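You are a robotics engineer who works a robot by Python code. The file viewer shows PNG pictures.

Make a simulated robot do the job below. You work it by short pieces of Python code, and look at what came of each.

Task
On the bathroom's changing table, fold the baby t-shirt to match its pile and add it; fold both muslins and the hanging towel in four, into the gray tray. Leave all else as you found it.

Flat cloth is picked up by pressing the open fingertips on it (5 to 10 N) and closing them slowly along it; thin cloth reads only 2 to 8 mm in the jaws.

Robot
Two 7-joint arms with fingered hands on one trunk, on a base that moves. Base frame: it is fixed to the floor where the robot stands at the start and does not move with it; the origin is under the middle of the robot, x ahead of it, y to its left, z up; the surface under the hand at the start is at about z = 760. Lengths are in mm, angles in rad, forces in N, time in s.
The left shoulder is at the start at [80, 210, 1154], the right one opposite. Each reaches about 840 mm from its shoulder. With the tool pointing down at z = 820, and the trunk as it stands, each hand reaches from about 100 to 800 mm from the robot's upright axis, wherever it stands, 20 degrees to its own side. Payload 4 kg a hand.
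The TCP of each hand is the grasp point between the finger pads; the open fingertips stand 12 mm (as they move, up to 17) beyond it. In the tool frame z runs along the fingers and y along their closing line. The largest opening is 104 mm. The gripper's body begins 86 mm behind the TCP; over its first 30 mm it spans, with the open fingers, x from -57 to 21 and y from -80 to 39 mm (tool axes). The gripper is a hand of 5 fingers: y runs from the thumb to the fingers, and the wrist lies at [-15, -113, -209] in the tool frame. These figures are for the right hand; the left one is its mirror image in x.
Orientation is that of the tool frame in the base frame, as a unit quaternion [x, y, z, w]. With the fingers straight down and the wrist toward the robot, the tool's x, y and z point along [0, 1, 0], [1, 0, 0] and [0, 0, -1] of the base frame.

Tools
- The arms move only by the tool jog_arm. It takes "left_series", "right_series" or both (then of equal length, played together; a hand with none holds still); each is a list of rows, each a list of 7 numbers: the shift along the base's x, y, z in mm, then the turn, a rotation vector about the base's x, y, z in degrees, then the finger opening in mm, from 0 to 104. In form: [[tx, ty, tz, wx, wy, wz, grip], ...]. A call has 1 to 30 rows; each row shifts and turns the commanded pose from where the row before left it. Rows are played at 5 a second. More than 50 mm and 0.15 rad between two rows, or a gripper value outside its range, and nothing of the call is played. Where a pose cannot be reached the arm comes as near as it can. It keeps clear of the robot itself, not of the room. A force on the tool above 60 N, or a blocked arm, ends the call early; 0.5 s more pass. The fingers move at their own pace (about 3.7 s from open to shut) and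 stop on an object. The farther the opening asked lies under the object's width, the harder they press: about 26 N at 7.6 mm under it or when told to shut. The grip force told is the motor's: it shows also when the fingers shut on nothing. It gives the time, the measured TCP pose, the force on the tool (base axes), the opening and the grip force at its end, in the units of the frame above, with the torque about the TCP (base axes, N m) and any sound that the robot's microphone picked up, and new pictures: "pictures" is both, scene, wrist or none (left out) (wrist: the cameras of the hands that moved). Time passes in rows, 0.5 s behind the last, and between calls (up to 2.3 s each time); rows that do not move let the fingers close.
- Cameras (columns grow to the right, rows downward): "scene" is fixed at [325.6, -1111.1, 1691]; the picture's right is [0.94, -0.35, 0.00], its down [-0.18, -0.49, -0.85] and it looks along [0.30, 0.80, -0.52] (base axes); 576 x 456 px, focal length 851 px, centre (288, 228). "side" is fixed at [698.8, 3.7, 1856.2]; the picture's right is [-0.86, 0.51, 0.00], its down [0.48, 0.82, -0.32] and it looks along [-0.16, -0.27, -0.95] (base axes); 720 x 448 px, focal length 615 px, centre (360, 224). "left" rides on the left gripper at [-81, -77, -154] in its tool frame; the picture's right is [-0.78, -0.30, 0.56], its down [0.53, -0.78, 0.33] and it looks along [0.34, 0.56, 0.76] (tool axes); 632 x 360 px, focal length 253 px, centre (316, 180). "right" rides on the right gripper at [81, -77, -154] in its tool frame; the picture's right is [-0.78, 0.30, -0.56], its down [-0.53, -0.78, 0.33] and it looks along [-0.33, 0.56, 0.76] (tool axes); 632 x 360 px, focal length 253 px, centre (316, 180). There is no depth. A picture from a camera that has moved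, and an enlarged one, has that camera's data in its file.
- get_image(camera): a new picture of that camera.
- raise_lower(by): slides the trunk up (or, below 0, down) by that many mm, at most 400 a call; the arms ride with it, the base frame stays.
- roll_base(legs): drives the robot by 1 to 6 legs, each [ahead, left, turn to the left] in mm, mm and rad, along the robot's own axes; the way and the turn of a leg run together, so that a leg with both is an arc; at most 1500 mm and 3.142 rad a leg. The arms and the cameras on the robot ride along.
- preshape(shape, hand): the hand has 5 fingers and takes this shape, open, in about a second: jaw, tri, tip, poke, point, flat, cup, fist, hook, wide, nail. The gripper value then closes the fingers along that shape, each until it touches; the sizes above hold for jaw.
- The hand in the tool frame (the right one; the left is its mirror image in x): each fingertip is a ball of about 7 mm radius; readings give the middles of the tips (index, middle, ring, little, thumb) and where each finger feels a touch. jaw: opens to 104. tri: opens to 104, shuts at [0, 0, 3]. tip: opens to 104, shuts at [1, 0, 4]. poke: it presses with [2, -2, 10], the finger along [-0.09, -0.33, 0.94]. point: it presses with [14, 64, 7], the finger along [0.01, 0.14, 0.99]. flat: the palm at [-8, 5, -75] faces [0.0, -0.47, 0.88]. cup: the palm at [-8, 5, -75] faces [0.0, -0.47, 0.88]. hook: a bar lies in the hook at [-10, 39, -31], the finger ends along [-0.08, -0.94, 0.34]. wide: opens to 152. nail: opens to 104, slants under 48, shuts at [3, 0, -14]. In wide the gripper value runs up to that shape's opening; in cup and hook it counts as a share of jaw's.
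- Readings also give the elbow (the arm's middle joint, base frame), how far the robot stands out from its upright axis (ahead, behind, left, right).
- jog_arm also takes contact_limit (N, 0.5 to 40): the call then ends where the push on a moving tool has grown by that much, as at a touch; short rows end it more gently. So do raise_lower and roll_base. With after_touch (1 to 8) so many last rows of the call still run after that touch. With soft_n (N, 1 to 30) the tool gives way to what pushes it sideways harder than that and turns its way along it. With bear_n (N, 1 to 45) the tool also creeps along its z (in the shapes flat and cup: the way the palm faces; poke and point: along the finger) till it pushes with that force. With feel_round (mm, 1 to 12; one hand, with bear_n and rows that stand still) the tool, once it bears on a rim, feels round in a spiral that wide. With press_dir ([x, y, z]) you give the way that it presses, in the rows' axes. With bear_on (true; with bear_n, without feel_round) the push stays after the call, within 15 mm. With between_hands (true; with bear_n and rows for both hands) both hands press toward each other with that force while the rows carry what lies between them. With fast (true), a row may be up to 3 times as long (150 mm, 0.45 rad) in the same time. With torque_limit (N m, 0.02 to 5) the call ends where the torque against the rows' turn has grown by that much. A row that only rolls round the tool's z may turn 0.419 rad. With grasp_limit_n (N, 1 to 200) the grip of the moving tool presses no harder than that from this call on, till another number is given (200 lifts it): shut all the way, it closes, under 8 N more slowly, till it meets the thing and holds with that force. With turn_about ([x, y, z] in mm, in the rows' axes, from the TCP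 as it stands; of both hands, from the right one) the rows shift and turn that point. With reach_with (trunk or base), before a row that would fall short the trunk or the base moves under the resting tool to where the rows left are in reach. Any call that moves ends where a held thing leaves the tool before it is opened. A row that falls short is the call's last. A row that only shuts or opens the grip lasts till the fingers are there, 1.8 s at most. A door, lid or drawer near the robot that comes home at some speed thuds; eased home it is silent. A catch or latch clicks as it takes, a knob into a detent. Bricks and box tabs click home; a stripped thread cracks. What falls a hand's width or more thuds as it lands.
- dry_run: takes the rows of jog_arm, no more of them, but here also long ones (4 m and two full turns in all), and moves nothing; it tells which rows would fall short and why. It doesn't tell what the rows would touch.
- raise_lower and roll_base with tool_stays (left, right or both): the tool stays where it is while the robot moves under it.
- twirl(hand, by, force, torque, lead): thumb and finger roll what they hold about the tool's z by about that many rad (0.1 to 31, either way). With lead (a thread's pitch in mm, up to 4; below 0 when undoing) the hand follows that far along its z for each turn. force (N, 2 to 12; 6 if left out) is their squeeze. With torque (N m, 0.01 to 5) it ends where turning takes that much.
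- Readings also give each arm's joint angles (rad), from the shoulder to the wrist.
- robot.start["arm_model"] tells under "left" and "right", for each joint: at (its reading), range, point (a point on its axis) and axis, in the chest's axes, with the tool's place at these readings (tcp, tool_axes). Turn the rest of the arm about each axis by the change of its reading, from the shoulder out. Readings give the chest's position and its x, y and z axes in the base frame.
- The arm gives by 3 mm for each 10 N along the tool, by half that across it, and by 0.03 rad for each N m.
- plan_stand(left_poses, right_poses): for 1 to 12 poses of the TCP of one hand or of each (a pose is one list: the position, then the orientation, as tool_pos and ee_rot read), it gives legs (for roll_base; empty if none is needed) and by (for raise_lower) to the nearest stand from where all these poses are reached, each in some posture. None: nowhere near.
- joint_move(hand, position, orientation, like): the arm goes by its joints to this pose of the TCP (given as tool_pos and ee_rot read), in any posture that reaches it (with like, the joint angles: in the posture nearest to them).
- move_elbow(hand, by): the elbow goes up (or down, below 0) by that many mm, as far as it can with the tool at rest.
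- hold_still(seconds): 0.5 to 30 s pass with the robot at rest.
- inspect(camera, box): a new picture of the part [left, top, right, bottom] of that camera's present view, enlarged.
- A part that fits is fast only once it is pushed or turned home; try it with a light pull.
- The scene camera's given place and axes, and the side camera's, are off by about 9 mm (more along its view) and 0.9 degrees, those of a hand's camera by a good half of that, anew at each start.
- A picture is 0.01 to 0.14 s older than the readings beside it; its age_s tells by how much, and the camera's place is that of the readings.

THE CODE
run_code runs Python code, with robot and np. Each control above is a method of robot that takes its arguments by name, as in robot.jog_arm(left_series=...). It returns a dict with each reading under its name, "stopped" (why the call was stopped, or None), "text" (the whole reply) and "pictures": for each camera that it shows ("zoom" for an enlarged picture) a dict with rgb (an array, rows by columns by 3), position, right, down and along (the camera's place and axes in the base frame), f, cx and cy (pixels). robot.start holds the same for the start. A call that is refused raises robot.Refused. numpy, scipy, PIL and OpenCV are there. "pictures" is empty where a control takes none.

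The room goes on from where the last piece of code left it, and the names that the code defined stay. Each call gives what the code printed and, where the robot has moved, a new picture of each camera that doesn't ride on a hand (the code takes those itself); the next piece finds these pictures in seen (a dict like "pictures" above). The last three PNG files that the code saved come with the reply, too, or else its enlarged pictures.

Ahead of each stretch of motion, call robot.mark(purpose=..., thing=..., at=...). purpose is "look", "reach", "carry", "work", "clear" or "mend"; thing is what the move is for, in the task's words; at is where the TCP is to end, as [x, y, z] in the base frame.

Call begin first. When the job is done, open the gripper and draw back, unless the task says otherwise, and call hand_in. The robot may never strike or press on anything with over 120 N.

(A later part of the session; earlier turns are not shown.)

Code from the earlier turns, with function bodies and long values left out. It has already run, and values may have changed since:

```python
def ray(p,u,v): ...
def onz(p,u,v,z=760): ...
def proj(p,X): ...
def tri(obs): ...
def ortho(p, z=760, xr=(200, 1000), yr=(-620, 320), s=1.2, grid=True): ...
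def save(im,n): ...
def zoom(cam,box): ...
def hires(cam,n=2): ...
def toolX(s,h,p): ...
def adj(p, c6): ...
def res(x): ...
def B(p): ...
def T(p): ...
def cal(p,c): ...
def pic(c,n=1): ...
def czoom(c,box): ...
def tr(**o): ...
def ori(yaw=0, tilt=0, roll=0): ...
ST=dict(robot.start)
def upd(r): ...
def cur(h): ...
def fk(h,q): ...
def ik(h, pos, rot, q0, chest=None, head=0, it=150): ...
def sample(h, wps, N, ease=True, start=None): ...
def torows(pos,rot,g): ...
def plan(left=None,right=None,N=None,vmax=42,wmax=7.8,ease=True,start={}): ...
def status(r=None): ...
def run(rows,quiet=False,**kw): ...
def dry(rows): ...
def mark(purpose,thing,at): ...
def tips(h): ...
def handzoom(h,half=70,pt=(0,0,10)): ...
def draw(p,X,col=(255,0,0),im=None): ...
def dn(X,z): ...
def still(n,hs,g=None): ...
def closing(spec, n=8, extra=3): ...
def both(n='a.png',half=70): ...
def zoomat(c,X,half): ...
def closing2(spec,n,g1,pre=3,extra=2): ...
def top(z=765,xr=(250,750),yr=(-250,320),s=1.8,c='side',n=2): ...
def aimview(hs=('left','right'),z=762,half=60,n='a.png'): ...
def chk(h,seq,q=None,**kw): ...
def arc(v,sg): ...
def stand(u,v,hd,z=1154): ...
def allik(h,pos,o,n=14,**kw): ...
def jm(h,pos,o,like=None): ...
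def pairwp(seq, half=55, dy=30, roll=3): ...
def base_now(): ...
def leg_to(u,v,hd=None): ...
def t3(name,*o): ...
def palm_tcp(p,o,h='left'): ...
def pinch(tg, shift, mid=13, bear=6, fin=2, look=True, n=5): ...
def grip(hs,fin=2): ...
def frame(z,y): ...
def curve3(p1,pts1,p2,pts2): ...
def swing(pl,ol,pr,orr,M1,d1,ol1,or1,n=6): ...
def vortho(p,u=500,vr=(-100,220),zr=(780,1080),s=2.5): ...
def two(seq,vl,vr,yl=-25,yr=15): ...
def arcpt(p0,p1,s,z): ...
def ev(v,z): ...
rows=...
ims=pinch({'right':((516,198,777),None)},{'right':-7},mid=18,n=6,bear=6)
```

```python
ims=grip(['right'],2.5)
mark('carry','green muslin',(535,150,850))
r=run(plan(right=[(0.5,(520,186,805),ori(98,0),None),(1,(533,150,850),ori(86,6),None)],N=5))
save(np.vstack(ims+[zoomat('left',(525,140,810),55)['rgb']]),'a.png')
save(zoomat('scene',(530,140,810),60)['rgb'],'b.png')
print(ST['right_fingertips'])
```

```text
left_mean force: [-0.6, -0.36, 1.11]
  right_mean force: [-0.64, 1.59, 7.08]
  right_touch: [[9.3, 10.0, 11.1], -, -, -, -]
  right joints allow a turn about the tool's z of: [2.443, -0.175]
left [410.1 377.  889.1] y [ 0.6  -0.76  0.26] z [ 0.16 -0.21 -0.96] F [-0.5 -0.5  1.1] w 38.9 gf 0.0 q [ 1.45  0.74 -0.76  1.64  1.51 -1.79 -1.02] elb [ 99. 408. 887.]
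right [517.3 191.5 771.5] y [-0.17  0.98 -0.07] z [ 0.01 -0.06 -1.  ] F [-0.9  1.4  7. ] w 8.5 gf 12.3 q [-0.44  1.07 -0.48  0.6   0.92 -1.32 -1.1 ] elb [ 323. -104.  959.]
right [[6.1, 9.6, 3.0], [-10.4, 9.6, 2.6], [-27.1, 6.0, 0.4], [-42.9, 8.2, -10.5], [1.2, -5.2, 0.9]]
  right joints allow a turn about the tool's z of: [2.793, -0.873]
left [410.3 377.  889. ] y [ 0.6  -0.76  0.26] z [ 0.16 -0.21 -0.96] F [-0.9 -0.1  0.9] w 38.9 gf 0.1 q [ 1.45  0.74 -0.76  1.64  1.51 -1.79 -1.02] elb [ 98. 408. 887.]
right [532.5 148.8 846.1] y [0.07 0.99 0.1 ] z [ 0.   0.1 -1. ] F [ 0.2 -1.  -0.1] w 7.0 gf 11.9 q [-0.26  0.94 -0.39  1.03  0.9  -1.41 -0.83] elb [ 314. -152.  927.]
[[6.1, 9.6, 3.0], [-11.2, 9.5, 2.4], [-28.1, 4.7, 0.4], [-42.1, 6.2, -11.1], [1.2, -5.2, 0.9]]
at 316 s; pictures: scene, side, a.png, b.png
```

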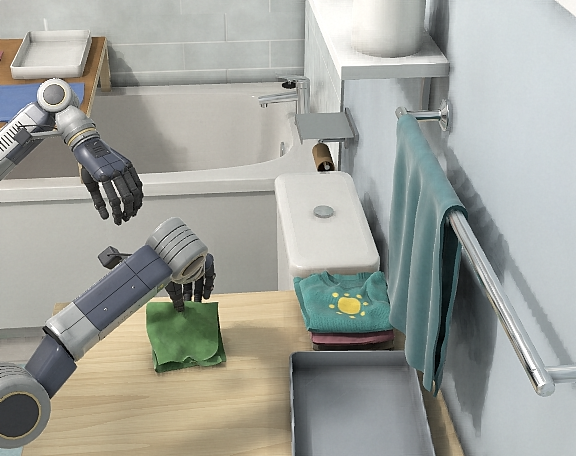

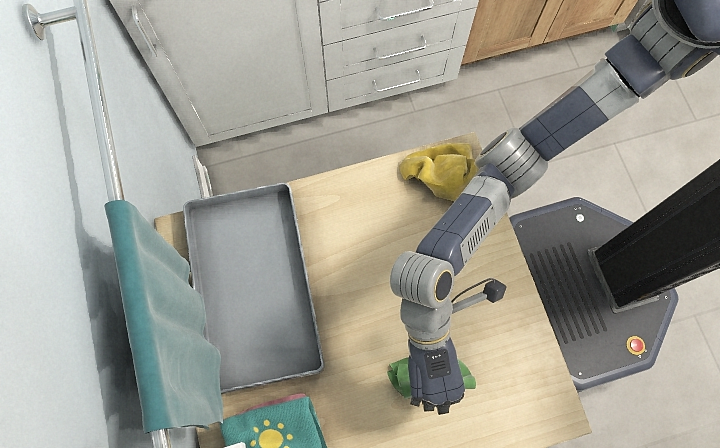

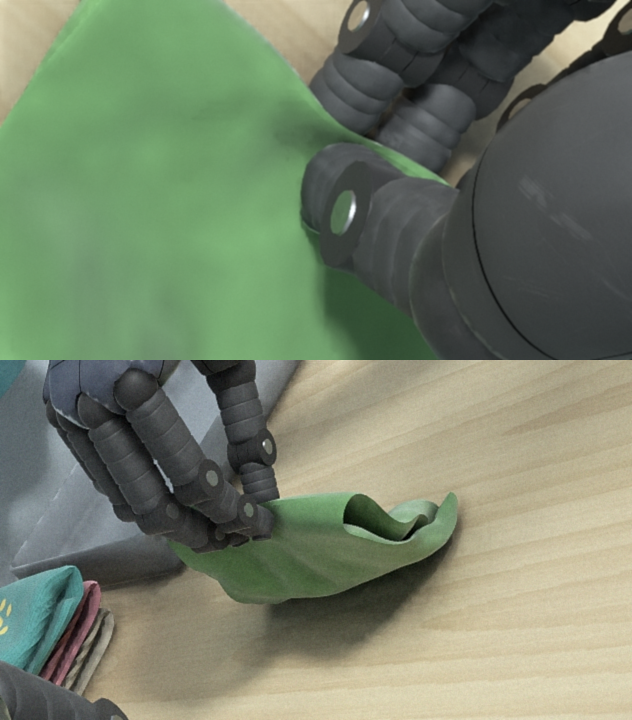

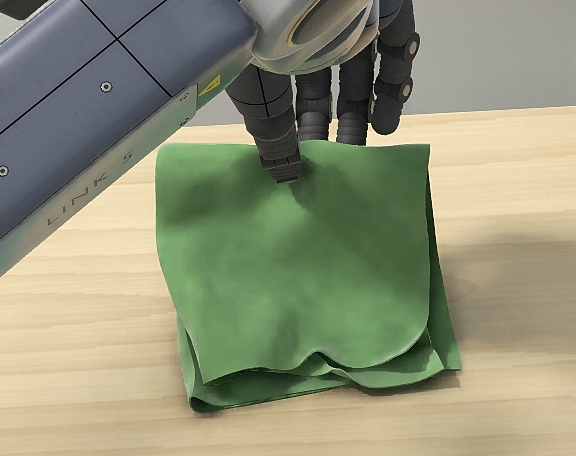

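```python
mark('carry','green muslin',(808,-197,792))
R1=[(0.12,(545,110,888),ori(72,10),None),(0.42,(610,-140,895),ori(15,15),None),(0.55,(665,-184,888),ori(-4,20),None),(0.72,(735,-191,858),ori(-5,25),None),(0.88,(785,-195,820),ori(-5,28),None),(1,(806,-197,796),ori(-5,28),None)]
rows=plan(right=R1,N=22)
print(len(rows['right']));dry(rows)
r=run(rows)
save(np.vstack([handzoom('right',130)['rgb']]),'a.png')
save(top(770,(640,940),(-310,100),2),'b.png')
```

```text
31
31 rows: every row is in reach
right fingertips at the last pose, as now bent (base frame): [[748.0, -382.0, 798.0], [741.0, -397.0, 798.0], [731.0, -412.0, 798.0], [723.0, -425.0, 810.0], [733.0, -382.0, 793.0]]
  right joints allow a turn about the tool's z of: [1.047, -1.047]
left [410.3 376.7 889.1] y [ 0.6  -0.76  0.26] z [ 0.16 -0.21 -0.96] F [-0.6 -0.   0.6] w 38.9 gf 0.1 q [ 1.45  0.74 -0.76  1.64  1.51 -1.79 -1.02] elb [ 98. 408. 887.]
right [ 806.6 -197.2  795.8] y [ 0.88 -0.08  0.47] z [ 0.47 -0.04 -0.88] F [-1.6  0.3 -0.3] w 7.0 gf 12.3 q [ 0.04  0.87 -0.14  0.7  -0.2  -0.44  0.34] elb [ 305. -214.  910.]
at 324 s; pictures: scene, side, a.png, b.png
```

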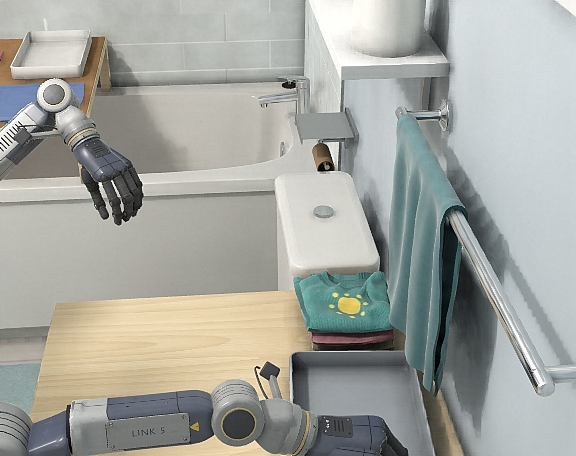

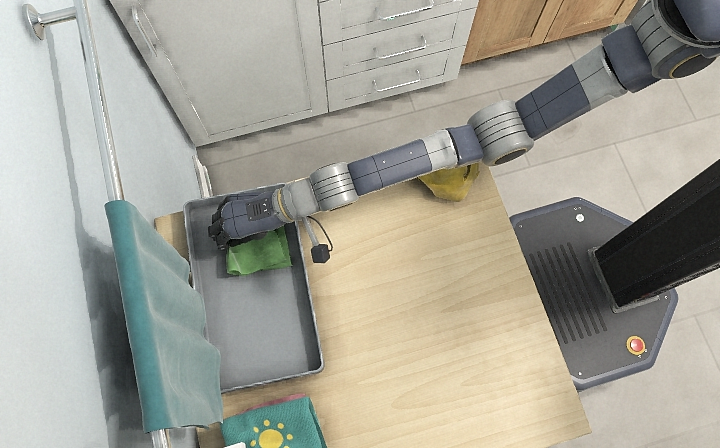

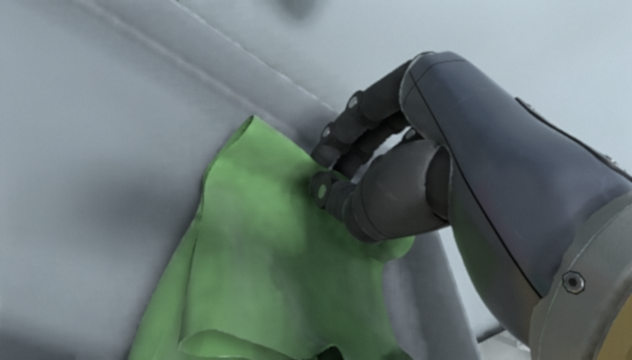

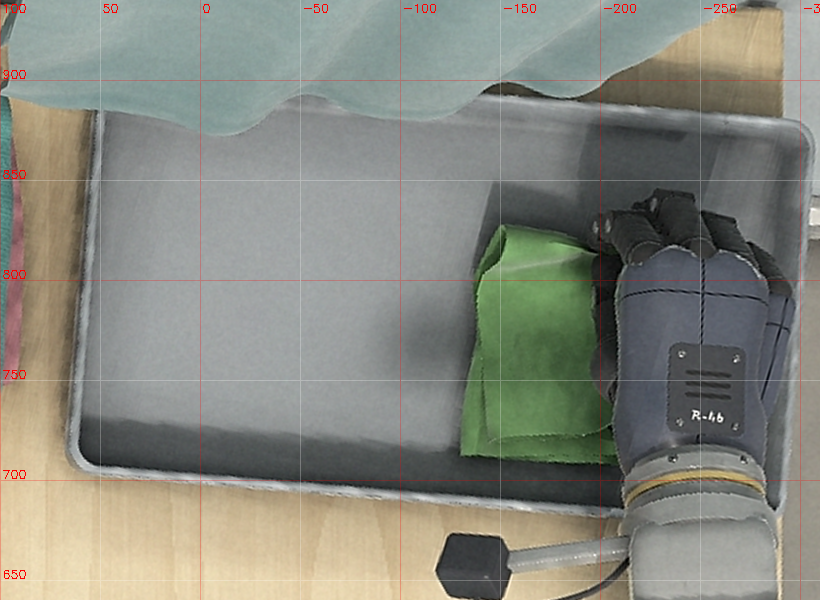

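```python
mark('clear','green muslin',(700,-200,880))
rows=plan(right=[(0.2,(820,-198,783),ori(-5,26),2.5),(0.42,(826,-199,785),ori(-5,20),24),(0.6,(828,-200,812),ori(-5,22),26),(0.78,(790,-200,845),ori(-3,22),30),(1,(690,-200,880),ori(0,15),36)],N=15)
dry(rows)
r=run(rows)
save(np.vstack([zoomat('right',(775,-195,770),60)['rgb']]),'a.png')
save(top(770,(290,940),(-310,100),1.5),'b.png')
```

```text
15 rows: every row is in reach
right fingertips at the last pose, as now bent (base frame): [[634.0, -355.0, 880.0], [629.0, -372.0, 880.0], [621.0, -387.0, 881.0], [616.0, -401.0, 894.0], [618.0, -358.0, 878.0]]
  right joints allow a turn about the tool's z of: [2.094, -1.745]
left [410.5 376.7 889. ] y [ 0.6  -0.76  0.26] z [ 0.16 -0.21 -0.96] F [-0.6 -0.   0.5] w 38.9 gf 0.1 q [ 1.45  0.74 -0.76  1.64  1.51 -1.79 -1.02] elb [ 98. 408. 887.]
right [ 689.8 -199.8  880.1] y [0.97 0.   0.26] z [ 0.26  0.   -0.97] F [-0.6 -0.5 -0.7] w 34.6 gf 0.1 q [ 0.14  0.75 -0.17  1.37  0.09 -1.2   0.05] elb [ 275. -232.  885.]
at 327 s; pictures: scene, side, a.png, b.png
```

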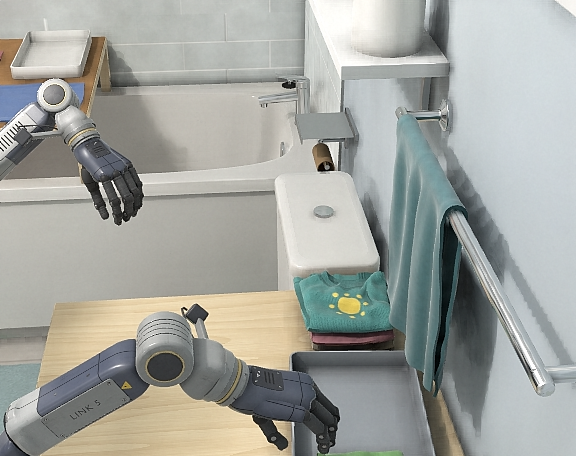

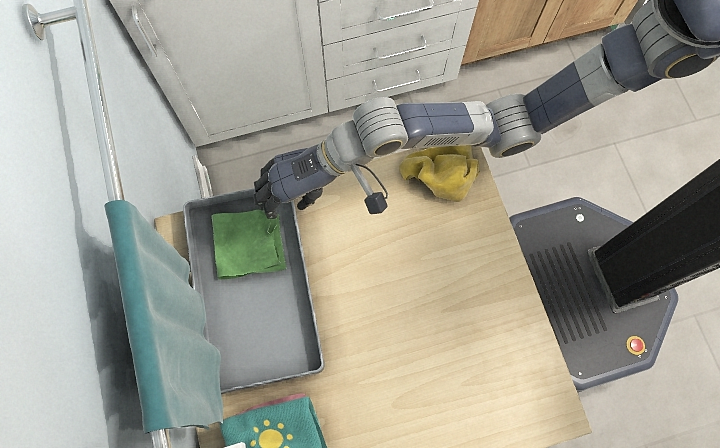

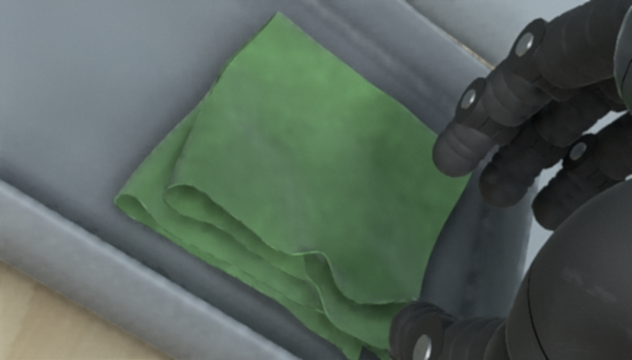

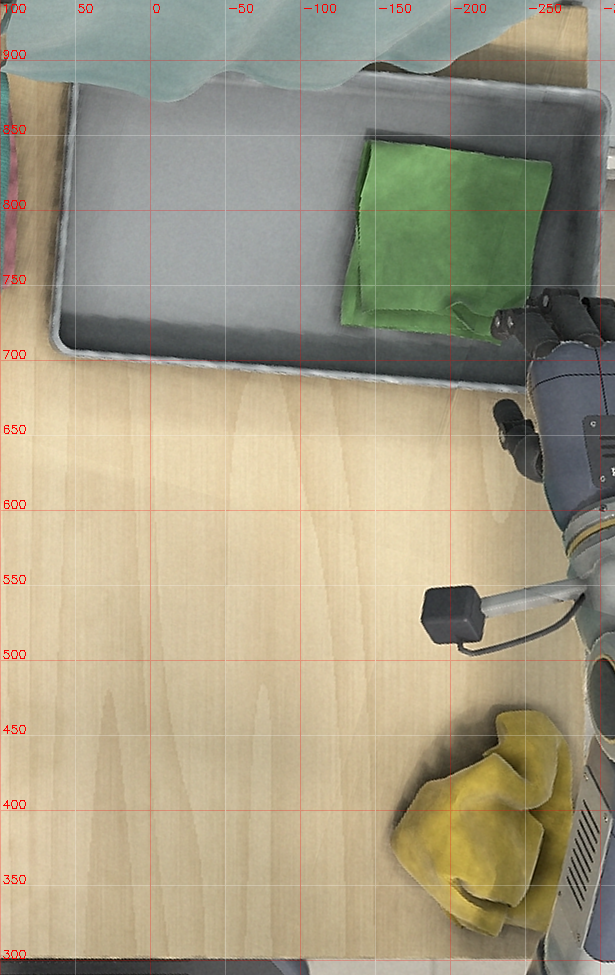

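```python
pD=zoomat('side',(390,-225,775),38)
save(pD['rgb'],'a.png')
save(ortho(pD,775,(295,485),(-310,-140),5),'b.png')
save(pic('left',1)['rgb'],'c.png')
```

```text
at 327 s; pictures: a.png, b.png, c.png
```

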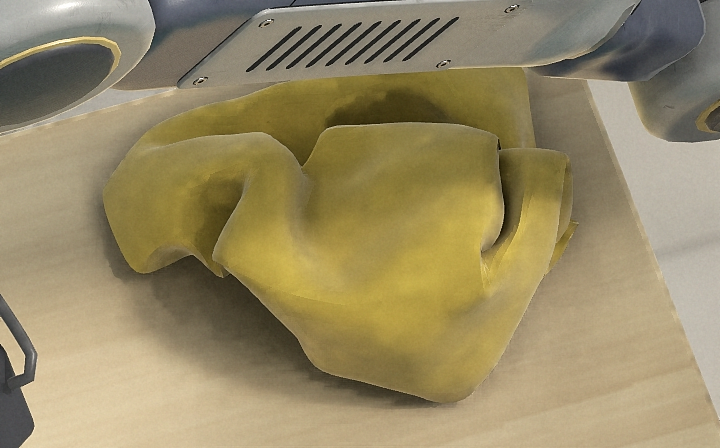

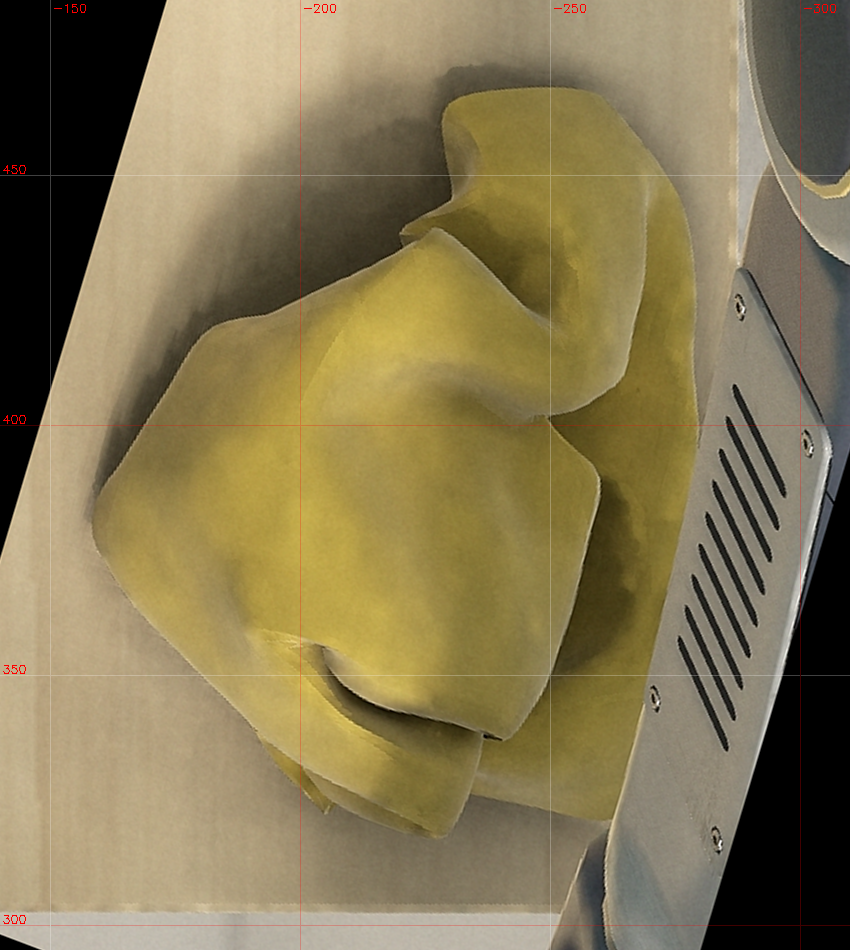

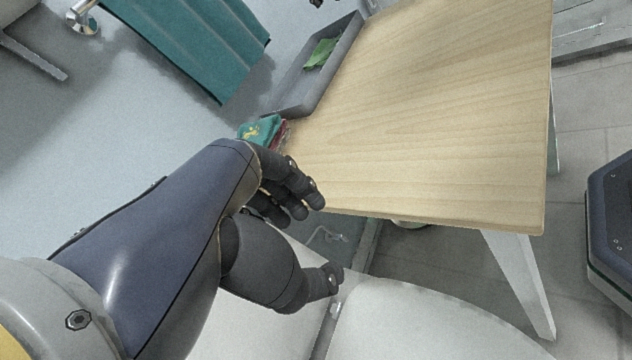

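```python
p=pic('side',1)
for u,v in [(200,143),(330,108),(460,76),(620,30)]: print(onz(p,u,v,0).round(0),onz(p,u,v,100).round(0))
HS=frame((0,1,-0.2),(1,0,0))
for zc in (1119,1214):
    print(zc)
    chk('left',[((335,-150,850),ori(-60,15)),((325,-205,775),ori(-60,5)),((480,0,1100),ori(-40,10))],ST['left_joint angles'],**stand(8,8,0,zc))
    chk('right',[((520,-380,900),ori(70,20)),((480,-250,950),HS),((480,-20,950),HS)],ST['right_joint angles'],**stand(8,8,0,zc))
```

```text
[ 928. -835.    0.] [ 914. -781.  100.]
[ 479. -837.    0.] [ 489. -783.  100.]
[  16. -827.    0.] [  52. -774.  100.]
[-588. -841.    0.] [-520. -786.  100.]
1119
left (335, -150, 850) [ 0.06  0.52 -1.17  1.96  0.3  -1.24  0.29] err 0.0 m 0.61 [227. 246. 855.] [ 2.660e+02 -1.000e+00  1.023e+03]
left (325, -205, 775) [-0.25  0.6  -1.1   1.62  0.28 -1.2   0.41] err 0.0 m 0.81 [248. 196. 867.] [272. -84. 974.]
left (480, 0, 1100) [ 0.46  1.67 -1.01  1.75  1.31 -1.42  0.58] err 0.0 m 0.49 [ 346.  368. 1140.] [ 376.  107. 1286.]
right (520, -380, 900) [ 1.11  1.2  -1.02  0.87  1.94 -1.68 -1.47] err 0.0 m 0.32 [ 194. -455. 1003.] [ 473. -552. 1058.]
right (480, -250, 950) [ 1.17  0.51 -0.6   1.52  1.68 -1.51  0.27] err 0.0 m 0.5 [ 127. -327.  850.] [ 367. -458.  976.]
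right (480, -20, 950) [ 0.74  0.19 -0.72  1.9   1.21 -1.06  0.54] err 0.0 m 0.67 [ 109. -239.  822.] [ 367. -228.  976.]
1214
left (335, -150, 850) [ 1.03 -0.46 -1.57  1.79  0.08 -1.03 -0.7 ] err 0.0 m 0.69 [  0. 116. 945.] [ 2.660e+02 -1.000e+00  1.023e+03]
left (325, -205, 775) [ 1.23 -0.66 -1.67  1.41 -0.21 -0.9  -0.7 ] err 0.0 m 0.49 [  5.  54. 976.] [272. -84. 974.]
left (480, 0, 1100) [ 1.87 -1.15 -2.14  1.9  -0.59 -1.81 -0.94] err 106.0 m 0.0 [ 148.  -43. 1083.] [ 358.   69. 1266.]
right (520, -380, 900) [ 1.05  1.06 -1.    0.72  1.82 -1.64 -1.68] err 0.0 m 0.37 [ 198. -432. 1060.] [ 473. -552. 1058.]
right (480, -250, 950) [ 1.13  0.39 -0.55  1.32  1.61 -1.53 -0.03] err 0.0 m 0.48 [ 118. -295.  931.] [ 367. -458.  976.]
right (480, -20, 950) [ 0.67  0.03 -0.58  1.68  1.32 -1.04  0.14] err 0.0 m 0.88 [  73. -205.  914.] [ 367. -228.  976.]
at 327 s; pictures: none, as the robot has not moved
```

```python
mark('reach','yellow muslin',(335,-165,835))
rows=plan(right=[(0.55,(560,-340,900),ori(45,20),36),(1,(500,-365,895),ori(72,25),36)],
          left=[(0.35,(400,230,880),ori(-54,14),36),(1,(335,-160,835),ori(-62,15),36)],N=18)
print(len(rows['left']));dry(rows)
r=run(rows)
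pL=zoomat('left',(360,-215,775),60);pR=zoomat('right',(390,-235,775),60)
save(np.vstack([pL['rgb'],pR['rgb']]),'a.png')
save(zoomat('left',(325,-210,768),25)['rgb'],'b.png')
```

```text
18
18 rows: every row is in reach
left fingertips at the last pose, as now bent (base frame): [[287.0, -264.0, 839.0], [304.0, -260.0, 839.0], [320.0, -255.0, 843.0], [335.0, -251.0, 855.0], [280.0, -211.0, 826.0]]
right fingertips at the last pose, as now bent (base frame): [[407.0, -450.0, 902.0], [421.0, -459.0, 902.0], [435.0, -470.0, 906.0], [446.0, -480.0, 917.0], [388.0, -493.0, 881.0]]
  left joints allow a turn about the tool's z of: [3.665, -1.396]
  right joints allow a turn about the tool's z of: [2.443, -1.396]
left [ 334.9 -162.3  835.6] y [ 0.45 -0.85  0.26] z [ 0.12 -0.23 -0.97] F [-1.2  0.6  0.2] w 35.8 gf 0.1 q [ 0.06  0.51 -1.21  1.93  0.3  -1.18  0.28] elb [229. 245. 854.]
right [ 501.  -365.9  894.3] y [0.29 0.86 0.42] z [ 0.13  0.4  -0.91] F [-1.   0.2  0.7] w 34.7 gf 0.1 q [ 0.89  0.93 -0.26  0.98  1.39 -2.01 -1.43] elb [ 229. -385.  925.]
at 332 s; pictures: scene, side, a.png, b.png
```

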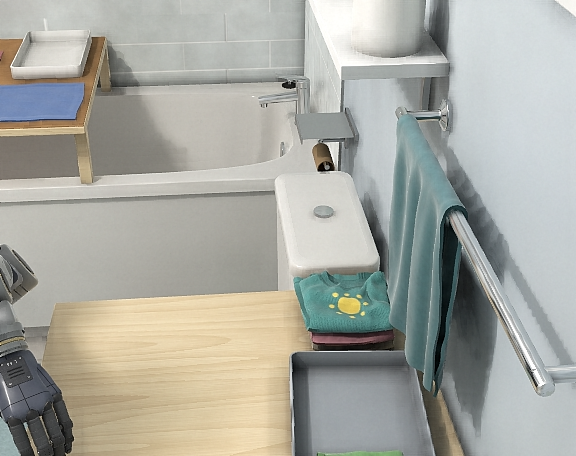

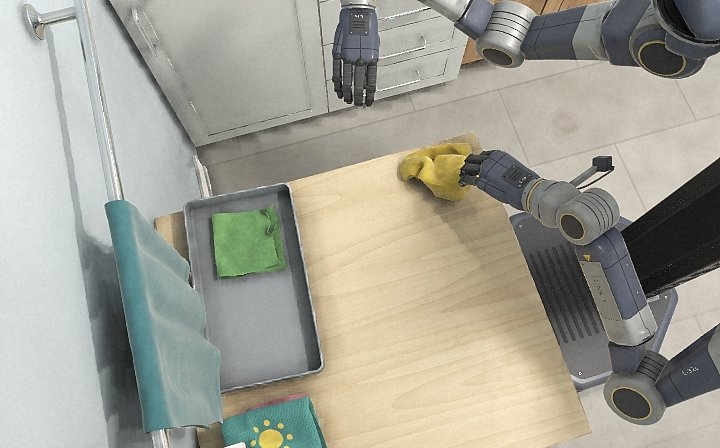

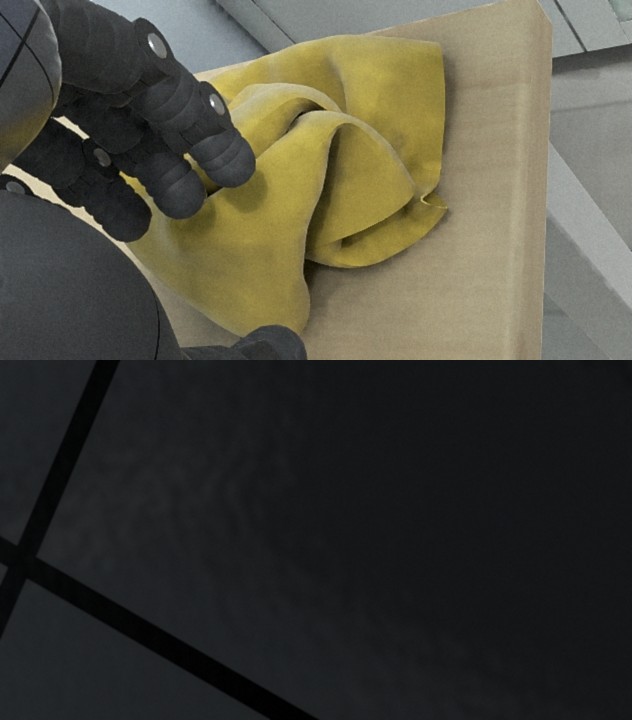

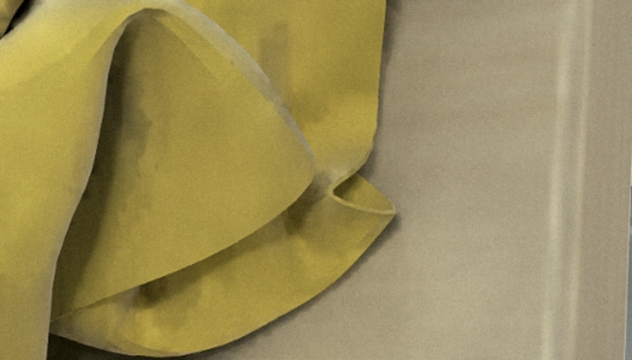

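```python
pLz=zoomat('left',(325,-210,768),25)
for nm,u,v in [('peak',145,8),('ridgeend',313,180),('tip',396,212),('leftedge',100,150)]:
    print(nm,[onz(pLz,u,v,z).round(0).tolist() for z in (762,775,790,805)])
for nm,u,v in [('r1',568,155),('r2',555,215),('r3',505,330),('tip',578,224),('apex',455,400),('pl',497,137)]:
    print(nm,[onz(pD,u,v,z).round(0).tolist() for z in (762,775,790,805)])
save(np.hstack([ortho(pL,795,(300,420),(-280,-150),4),ortho(pD,795,(300,420),(-280,-150),4)]),'a.png')
```

```text
peak [[362.0, -246.0, 762.0], [353.0, -237.0, 775.0], [342.0, -227.0, 790.0], [331.0, -216.0, 805.0]]
ridgeend [[329.0, -213.0, 762.0], [321.0, -206.0, 775.0], [313.0, -198.0, 790.0], [304.0, -190.0, 805.0]]
tip [[316.0, -208.0, 762.0], [310.0, -201.0, 775.0], [302.0, -193.0, 790.0], [294.0, -186.0, 805.0]]
leftedge [[366.0, -221.0, 762.0], [356.0, -214.0, 775.0], [345.0, -205.0, 790.0], [333.0, -197.0, 805.0]]
r1 [[313.0, -233.0, 762.0], [317.0, -229.0, 775.0], [322.0, -223.0, 790.0], [327.0, -218.0, 805.0]]
r2 [[324.0, -214.0, 762.0], [329.0, -210.0, 775.0], [333.0, -205.0, 790.0], [338.0, -199.0, 805.0]]
r3 [[354.0, -181.0, 762.0], [357.0, -177.0, 775.0], [362.0, -172.0, 790.0], [366.0, -167.0, 805.0]]
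tip [[318.0, -209.0, 762.0], [323.0, -205.0, 775.0], [327.0, -200.0, 790.0], [332.0, -194.0, 805.0]]
apex [[377.0, -163.0, 762.0], [381.0, -159.0, 775.0], [385.0, -154.0, 790.0], [389.0, -150.0, 805.0]]
pl [[333.0, -246.0, 762.0], [337.0, -241.0, 775.0], [342.0, -235.0, 790.0], [347.0, -230.0, 805.0]]
at 332 s; pictures: a.png
```

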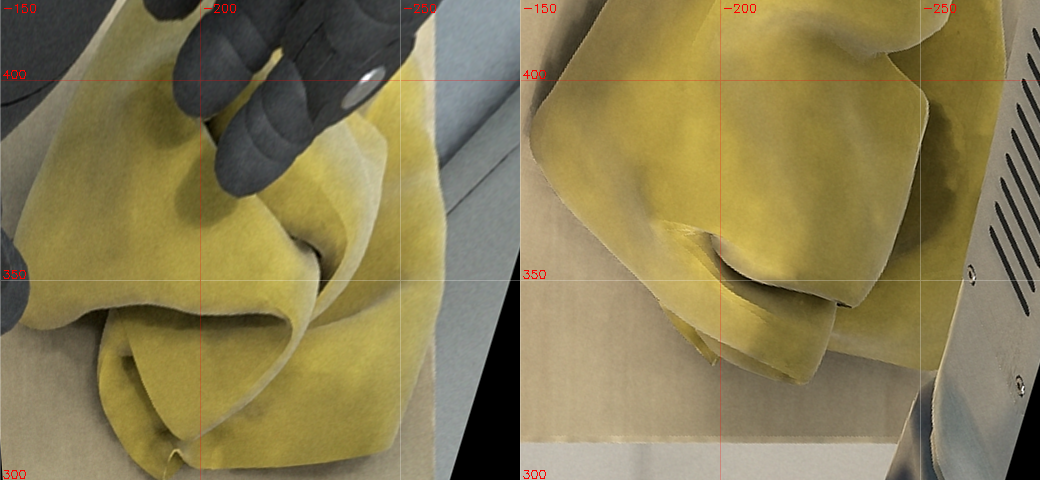

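```python
mark('reach','yellow muslin',(364,-192,783))
rows=plan(left=[(0.55,(360,-186,812),ori(-52,8),40),(1,(364,-192,783),ori(-50,6),40)],N=6)
rows['left']+=[[0,0,0,0,0,0,float(g)] for g in (34,28,22,16,11,6,2.5,2.5,2.5)]
r=run(rows)
save(handzoom('left',70)['rgb'],'a.png');print(ST['left_fingertips'])
```

```text
left_mean force: [-0.58, 0.21, 0.86]
  right_mean force: [-0.95, 0.46, 0.68]
  left joints allow a turn about the tool's z of: [3.142, -1.571]
left [ 364.  -191.2  783. ] y [ 0.64 -0.76  0.11] z [ 0.07 -0.08 -0.99] F [-0.6  0.1  0.9] w 13.0 gf 12.3 q [-0.2   0.61 -1.1   1.64  0.19 -1.24  0.54] elb [255. 202. 868.]
right [ 501.  -365.4  894.6] y [0.29 0.86 0.42] z [ 0.13  0.4  -0.91] F [-1.1  0.2  0.7] w 34.7 gf 0.0 q [ 0.89  0.93 -0.26  0.99  1.39 -2.01 -1.42] elb [ 229. -385.  924.]
[[-6.4, 10.5, 3.3], [10.3, 12.1, 2.1], [27.9, 9.3, -0.2], [42.5, 11.1, -12.2], [-1.2, -3.9, -0.5]]
at 336 s; pictures: scene, side, a.png
```

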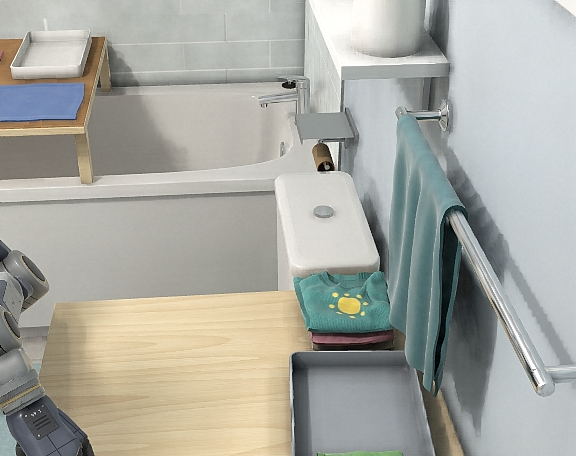

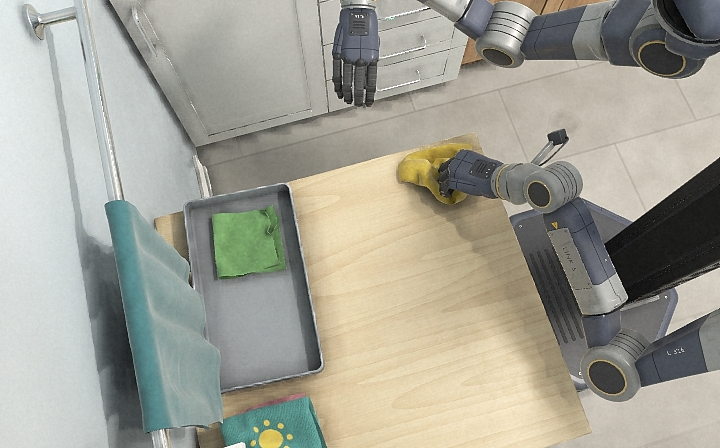

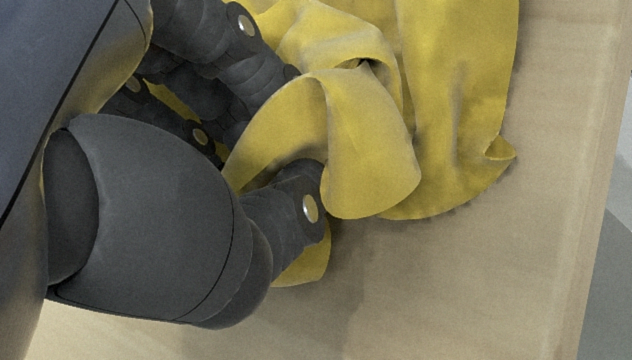

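```python
mark('work','yellow muslin',(510,20,1130))
rows=plan(left=[(0.3,(390,-175,890),ori(-50,10),None),(0.7,(460,-70,1040),ori(-50,22),None),(1,(510,20,1130),ori(-50,32),None)],N=14)
dry(rows)
r=run(rows)
r=upd(robot.hold_still(seconds=1))
pS=zoomat('scene',(510,20,1000),150);pD=zoomat('side',(510,20,1000),110)
save(pS['rgb'],'a.png');save(pD['rgb'],'b.png');save(np.vstack([pic('left')['rgb'],pic('right')['rgb']]),'c.png')
```

```text
17 rows: every row is in reach
left fingertips at the last pose, as now bent (base frame): [[499.0, -114.0, 1133.0], [515.0, -107.0, 1135.0], [527.0, -97.0, 1135.0], [539.0, -85.0, 1146.0], [497.0, -99.0, 1128.0]]
  left joints allow a turn about the tool's z of: [2.443, -1.047]
left [ 510.2   20.2 1130.3] y [ 0.54 -0.65  0.53] z [ 0.34 -0.41 -0.85] F [-0.9 -1.  -0.3] w 7.6 gf 11.6 q [ 0.28  1.12 -0.43  1.87  1.   -1.52  0.05] elb [339. 297. 972.]
right [ 501.  -365.2  894.6] y [0.29 0.86 0.42] z [ 0.13  0.4  -0.91] F [-1.1  0.2  0. ] w 34.7 gf 0.0 q [ 0.89  0.93 -0.26  0.99  1.39 -2.01 -1.43] elb [ 229. -385.  925.]
at 342 s; pictures: scene, side, a.png, b.png, c.png
```

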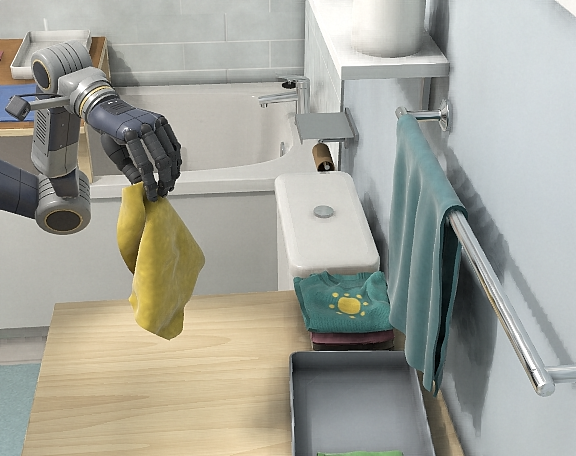

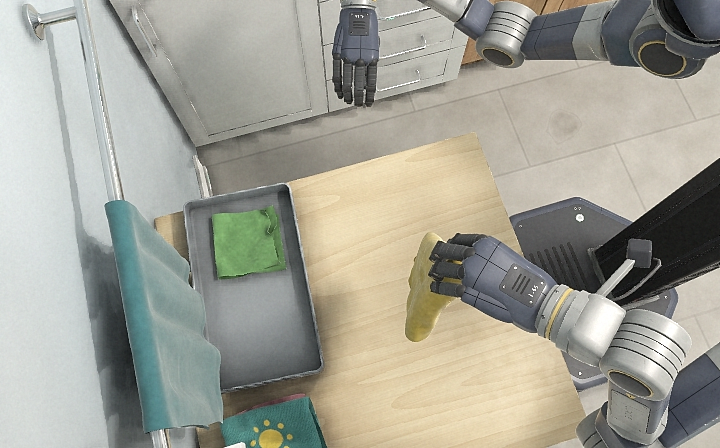

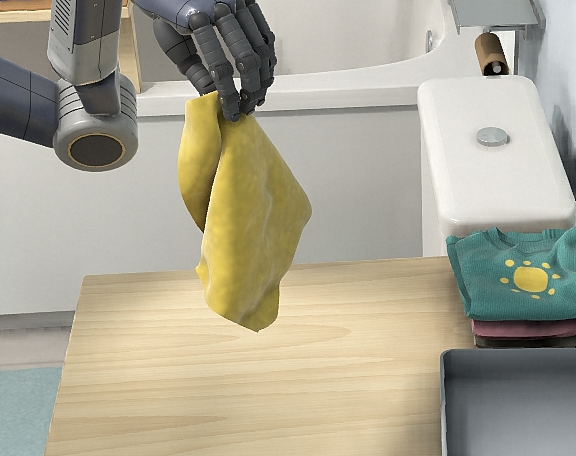

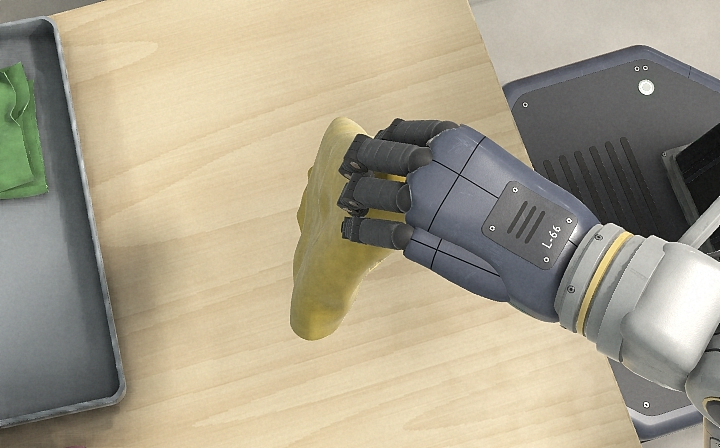

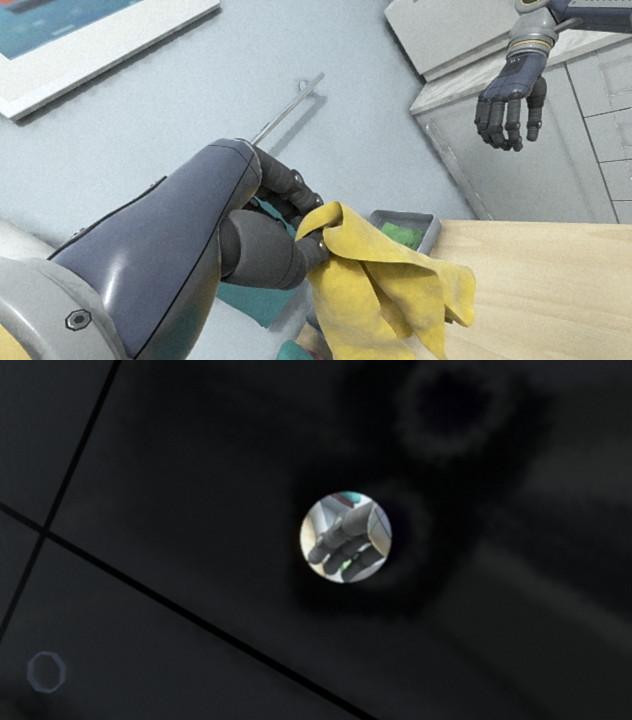

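```python
mark('reach','yellow muslin',(470,-170,950))
rows=plan(right=[(1,(470,-170,950),HS,36)],N=10)
dry(rows)
r=run(rows)
pS=zoomat('scene',(515,20,1020),85);pR=zoomat('right',(510,30,1010),100);pL=czoom('left',[250,170,584,360])
save(pS['rgb'],'a.png');save(np.vstack([pR['rgb'],pL['rgb']]),'b.png');save(pic('right')['rgb'],'c.png')
```

```text
16 rows: every row is in reach
right fingertips at the last pose, as now bent (base frame): [[441.0, -278.0, 955.0], [440.0, -281.0, 939.0], [439.0, -288.0, 923.0], [437.0, -303.0, 911.0], [391.0, -268.0, 949.0]]
  right joints allow a turn about the tool's z of: [2.967, -1.92]
left [ 510.1   20.4 1130.2] y [ 0.54 -0.65  0.53] z [ 0.34 -0.41 -0.85] F [-1.  -0.9 -0.1] w 6.2 gf 11.8 q [ 0.28  1.12 -0.43  1.87  1.   -1.52  0.05] elb [339. 296. 972.]
right [ 469.6 -169.7  949. ] y [1.   0.   0.01] z [ 0.    0.98 -0.2 ] F [0.4 0.4 1.6] w 34.7 gf 0.0 q [ 0.92  0.28 -0.4   1.77  1.48 -1.48  0.35] elb [ 122. -259.  825.]
at 346 s; pictures: scene, side, a.png, b.png, c.png
```

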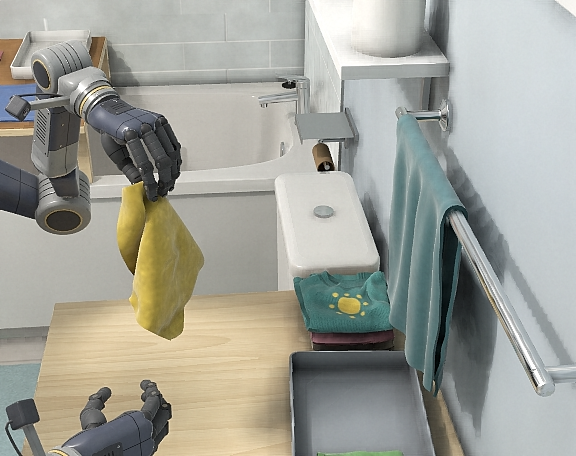

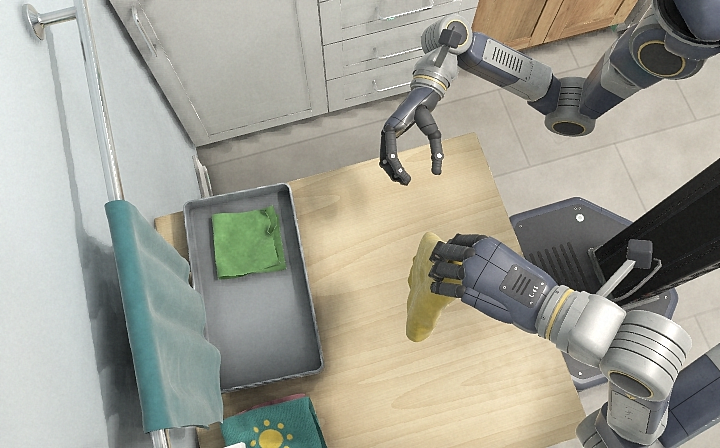

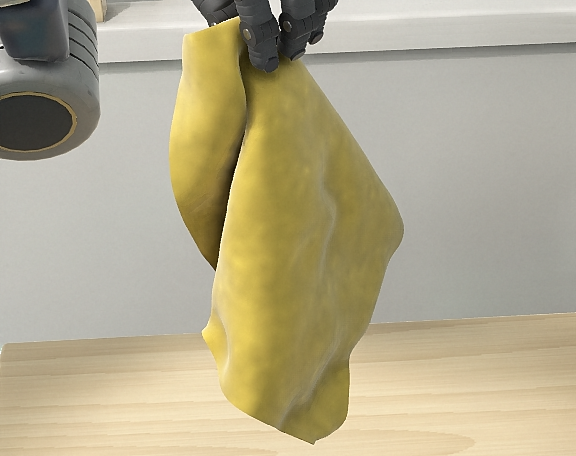

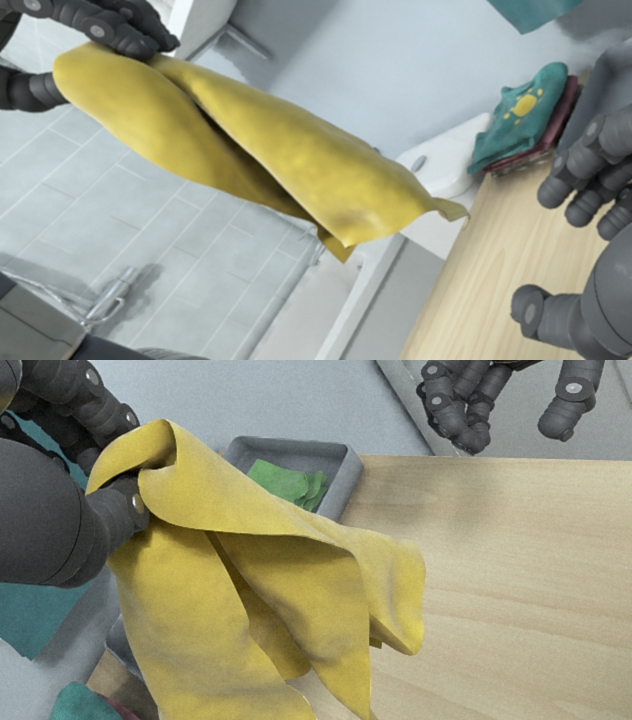

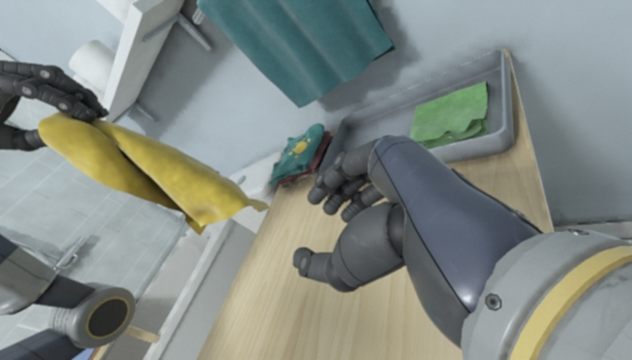

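```python
t3('low',(pS,313,443),(pR,468,215))
t3('flap',(pR,345,260),(pL,376,358))
t3('fold',(pS,203,333),(pR,345,246),(pL,422,190))
```

```text
low [522. -42. 925.] [[np.float64(-0.0), np.float64(-1.0)], [np.float64(1.0), np.float64(-0.0)]]
flap [477.  28. 966.] [[np.float64(1.0), np.float64(-9.0)], [np.float64(14.0), np.float64(10.0)]]
fold [467. -42. 994.] [[np.float64(-8.0), np.float64(10.0)], [np.float64(-4.0), np.float64(-15.0)], [np.float64(5.0), np.float64(10.0)]]
at 346 s; pictures: none, as the robot has not moved
```

```python
X=(515,-35,945)
a1=zoomat('scene',X,28);a2=zoomat('right',X,28);a3=zoomat('left',X,28)
from PIL import Image
def rs(im,h): return np.array(Image.fromarray(im).resize((int(im.shape[1]*h/im.shape[0]),h)))
save(a1['rgb'],'a.png');save(np.vstack([a2['rgb'],a3['rgb']]),'b.png')
save(pic('left',2)['rgb'],'c.png')
```

```text
at 346 s; pictures: a.png, b.png, c.png
```

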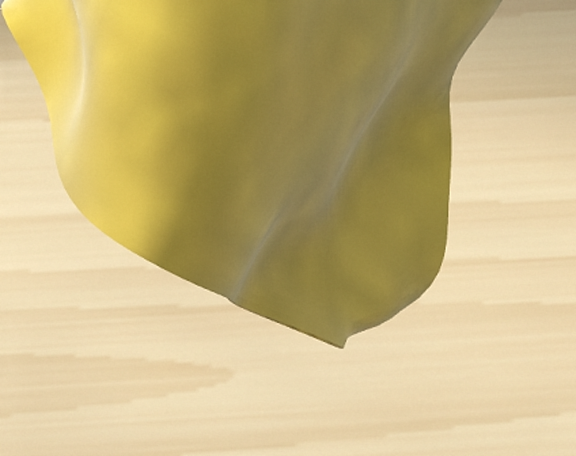

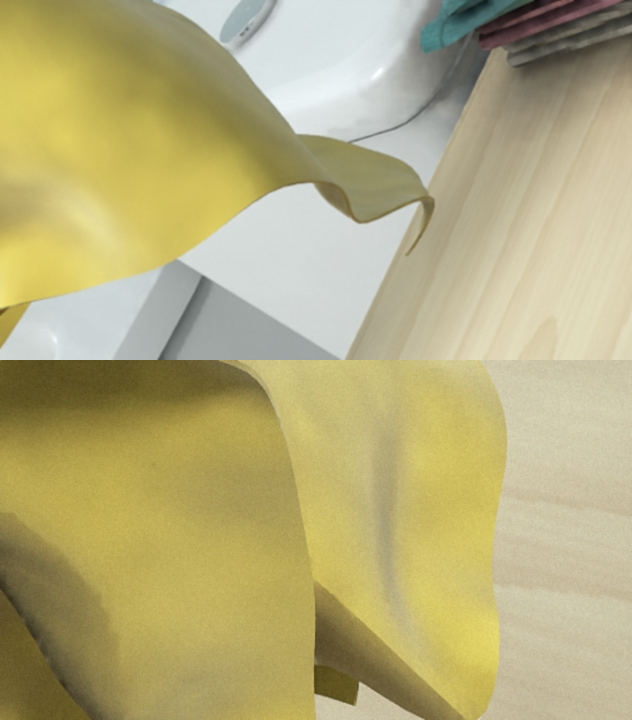

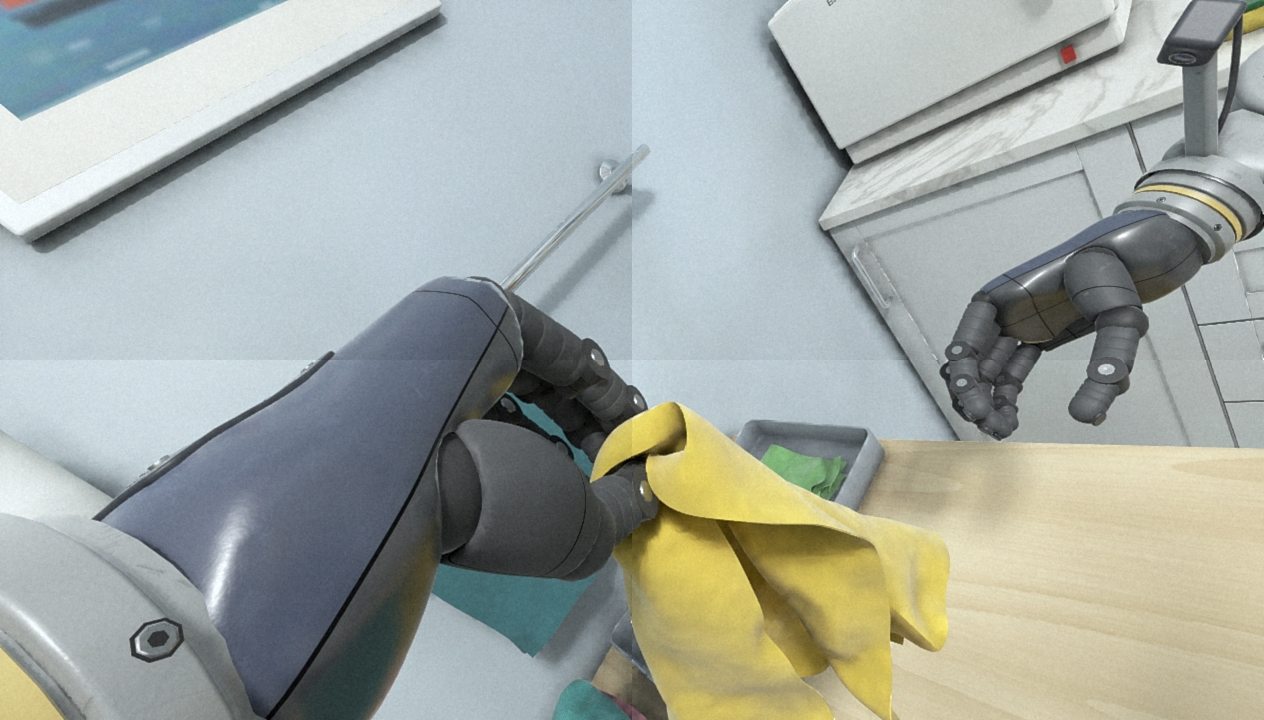

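```python
t3('bend',(a1,343,347),(a2,432,198))
t3('kink',(a1,233,300),(a2,358,222))
t3('tip',(a2,407,255),(a3,355,345))
t3('tipb',(a2,432,198),(a3,359,322))
for pts in [[(440,275)],[(449,100)]]:
    pass
print(curve3(a1,[(349,336),(400,315),(438,282),(449,200),(450,90)],a2,[(432,198),(420,175),(400,160),(350,143),(297,135),(240,70)]))
```

```text
bend [523. -42. 924.] [[np.float64(-1.0), np.float64(-1.0)], [np.float64(2.0), np.float64(-0.0)]]
kink [506. -49. 940.] [[np.float64(2.0), np.float64(4.0)], [np.float64(-4.0), np.float64(0.0)]]
tip [519. -21. 913.] [[np.float64(-0.0), np.float64(3.0)], [np.float64(-4.0), np.float64(-2.0)]]
tipb [525. -27. 914.] [[np.float64(-2.0), np.float64(29.0)], [np.float64(-34.0), np.float64(-24.0)]]
[524. -41. 925.] 0.7
[532. -24. 915.] 0.7
[539. -15. 915.] 0.8
[541.  -5. 926.] 0.8
[542.   9. 940.] 0.8
[[524.20815365 -40.71987924 925.05076305]
 [532.27883552 -23.5544884  915.25219007]
 [538.94223674 -15.09160242 915.38000072]
 [541.48223758  -5.23333527 925.91339711]
 [542.44430071   8.87300327 939.67825437]]
at 346 s; pictures: none, as the robot has not moved
```

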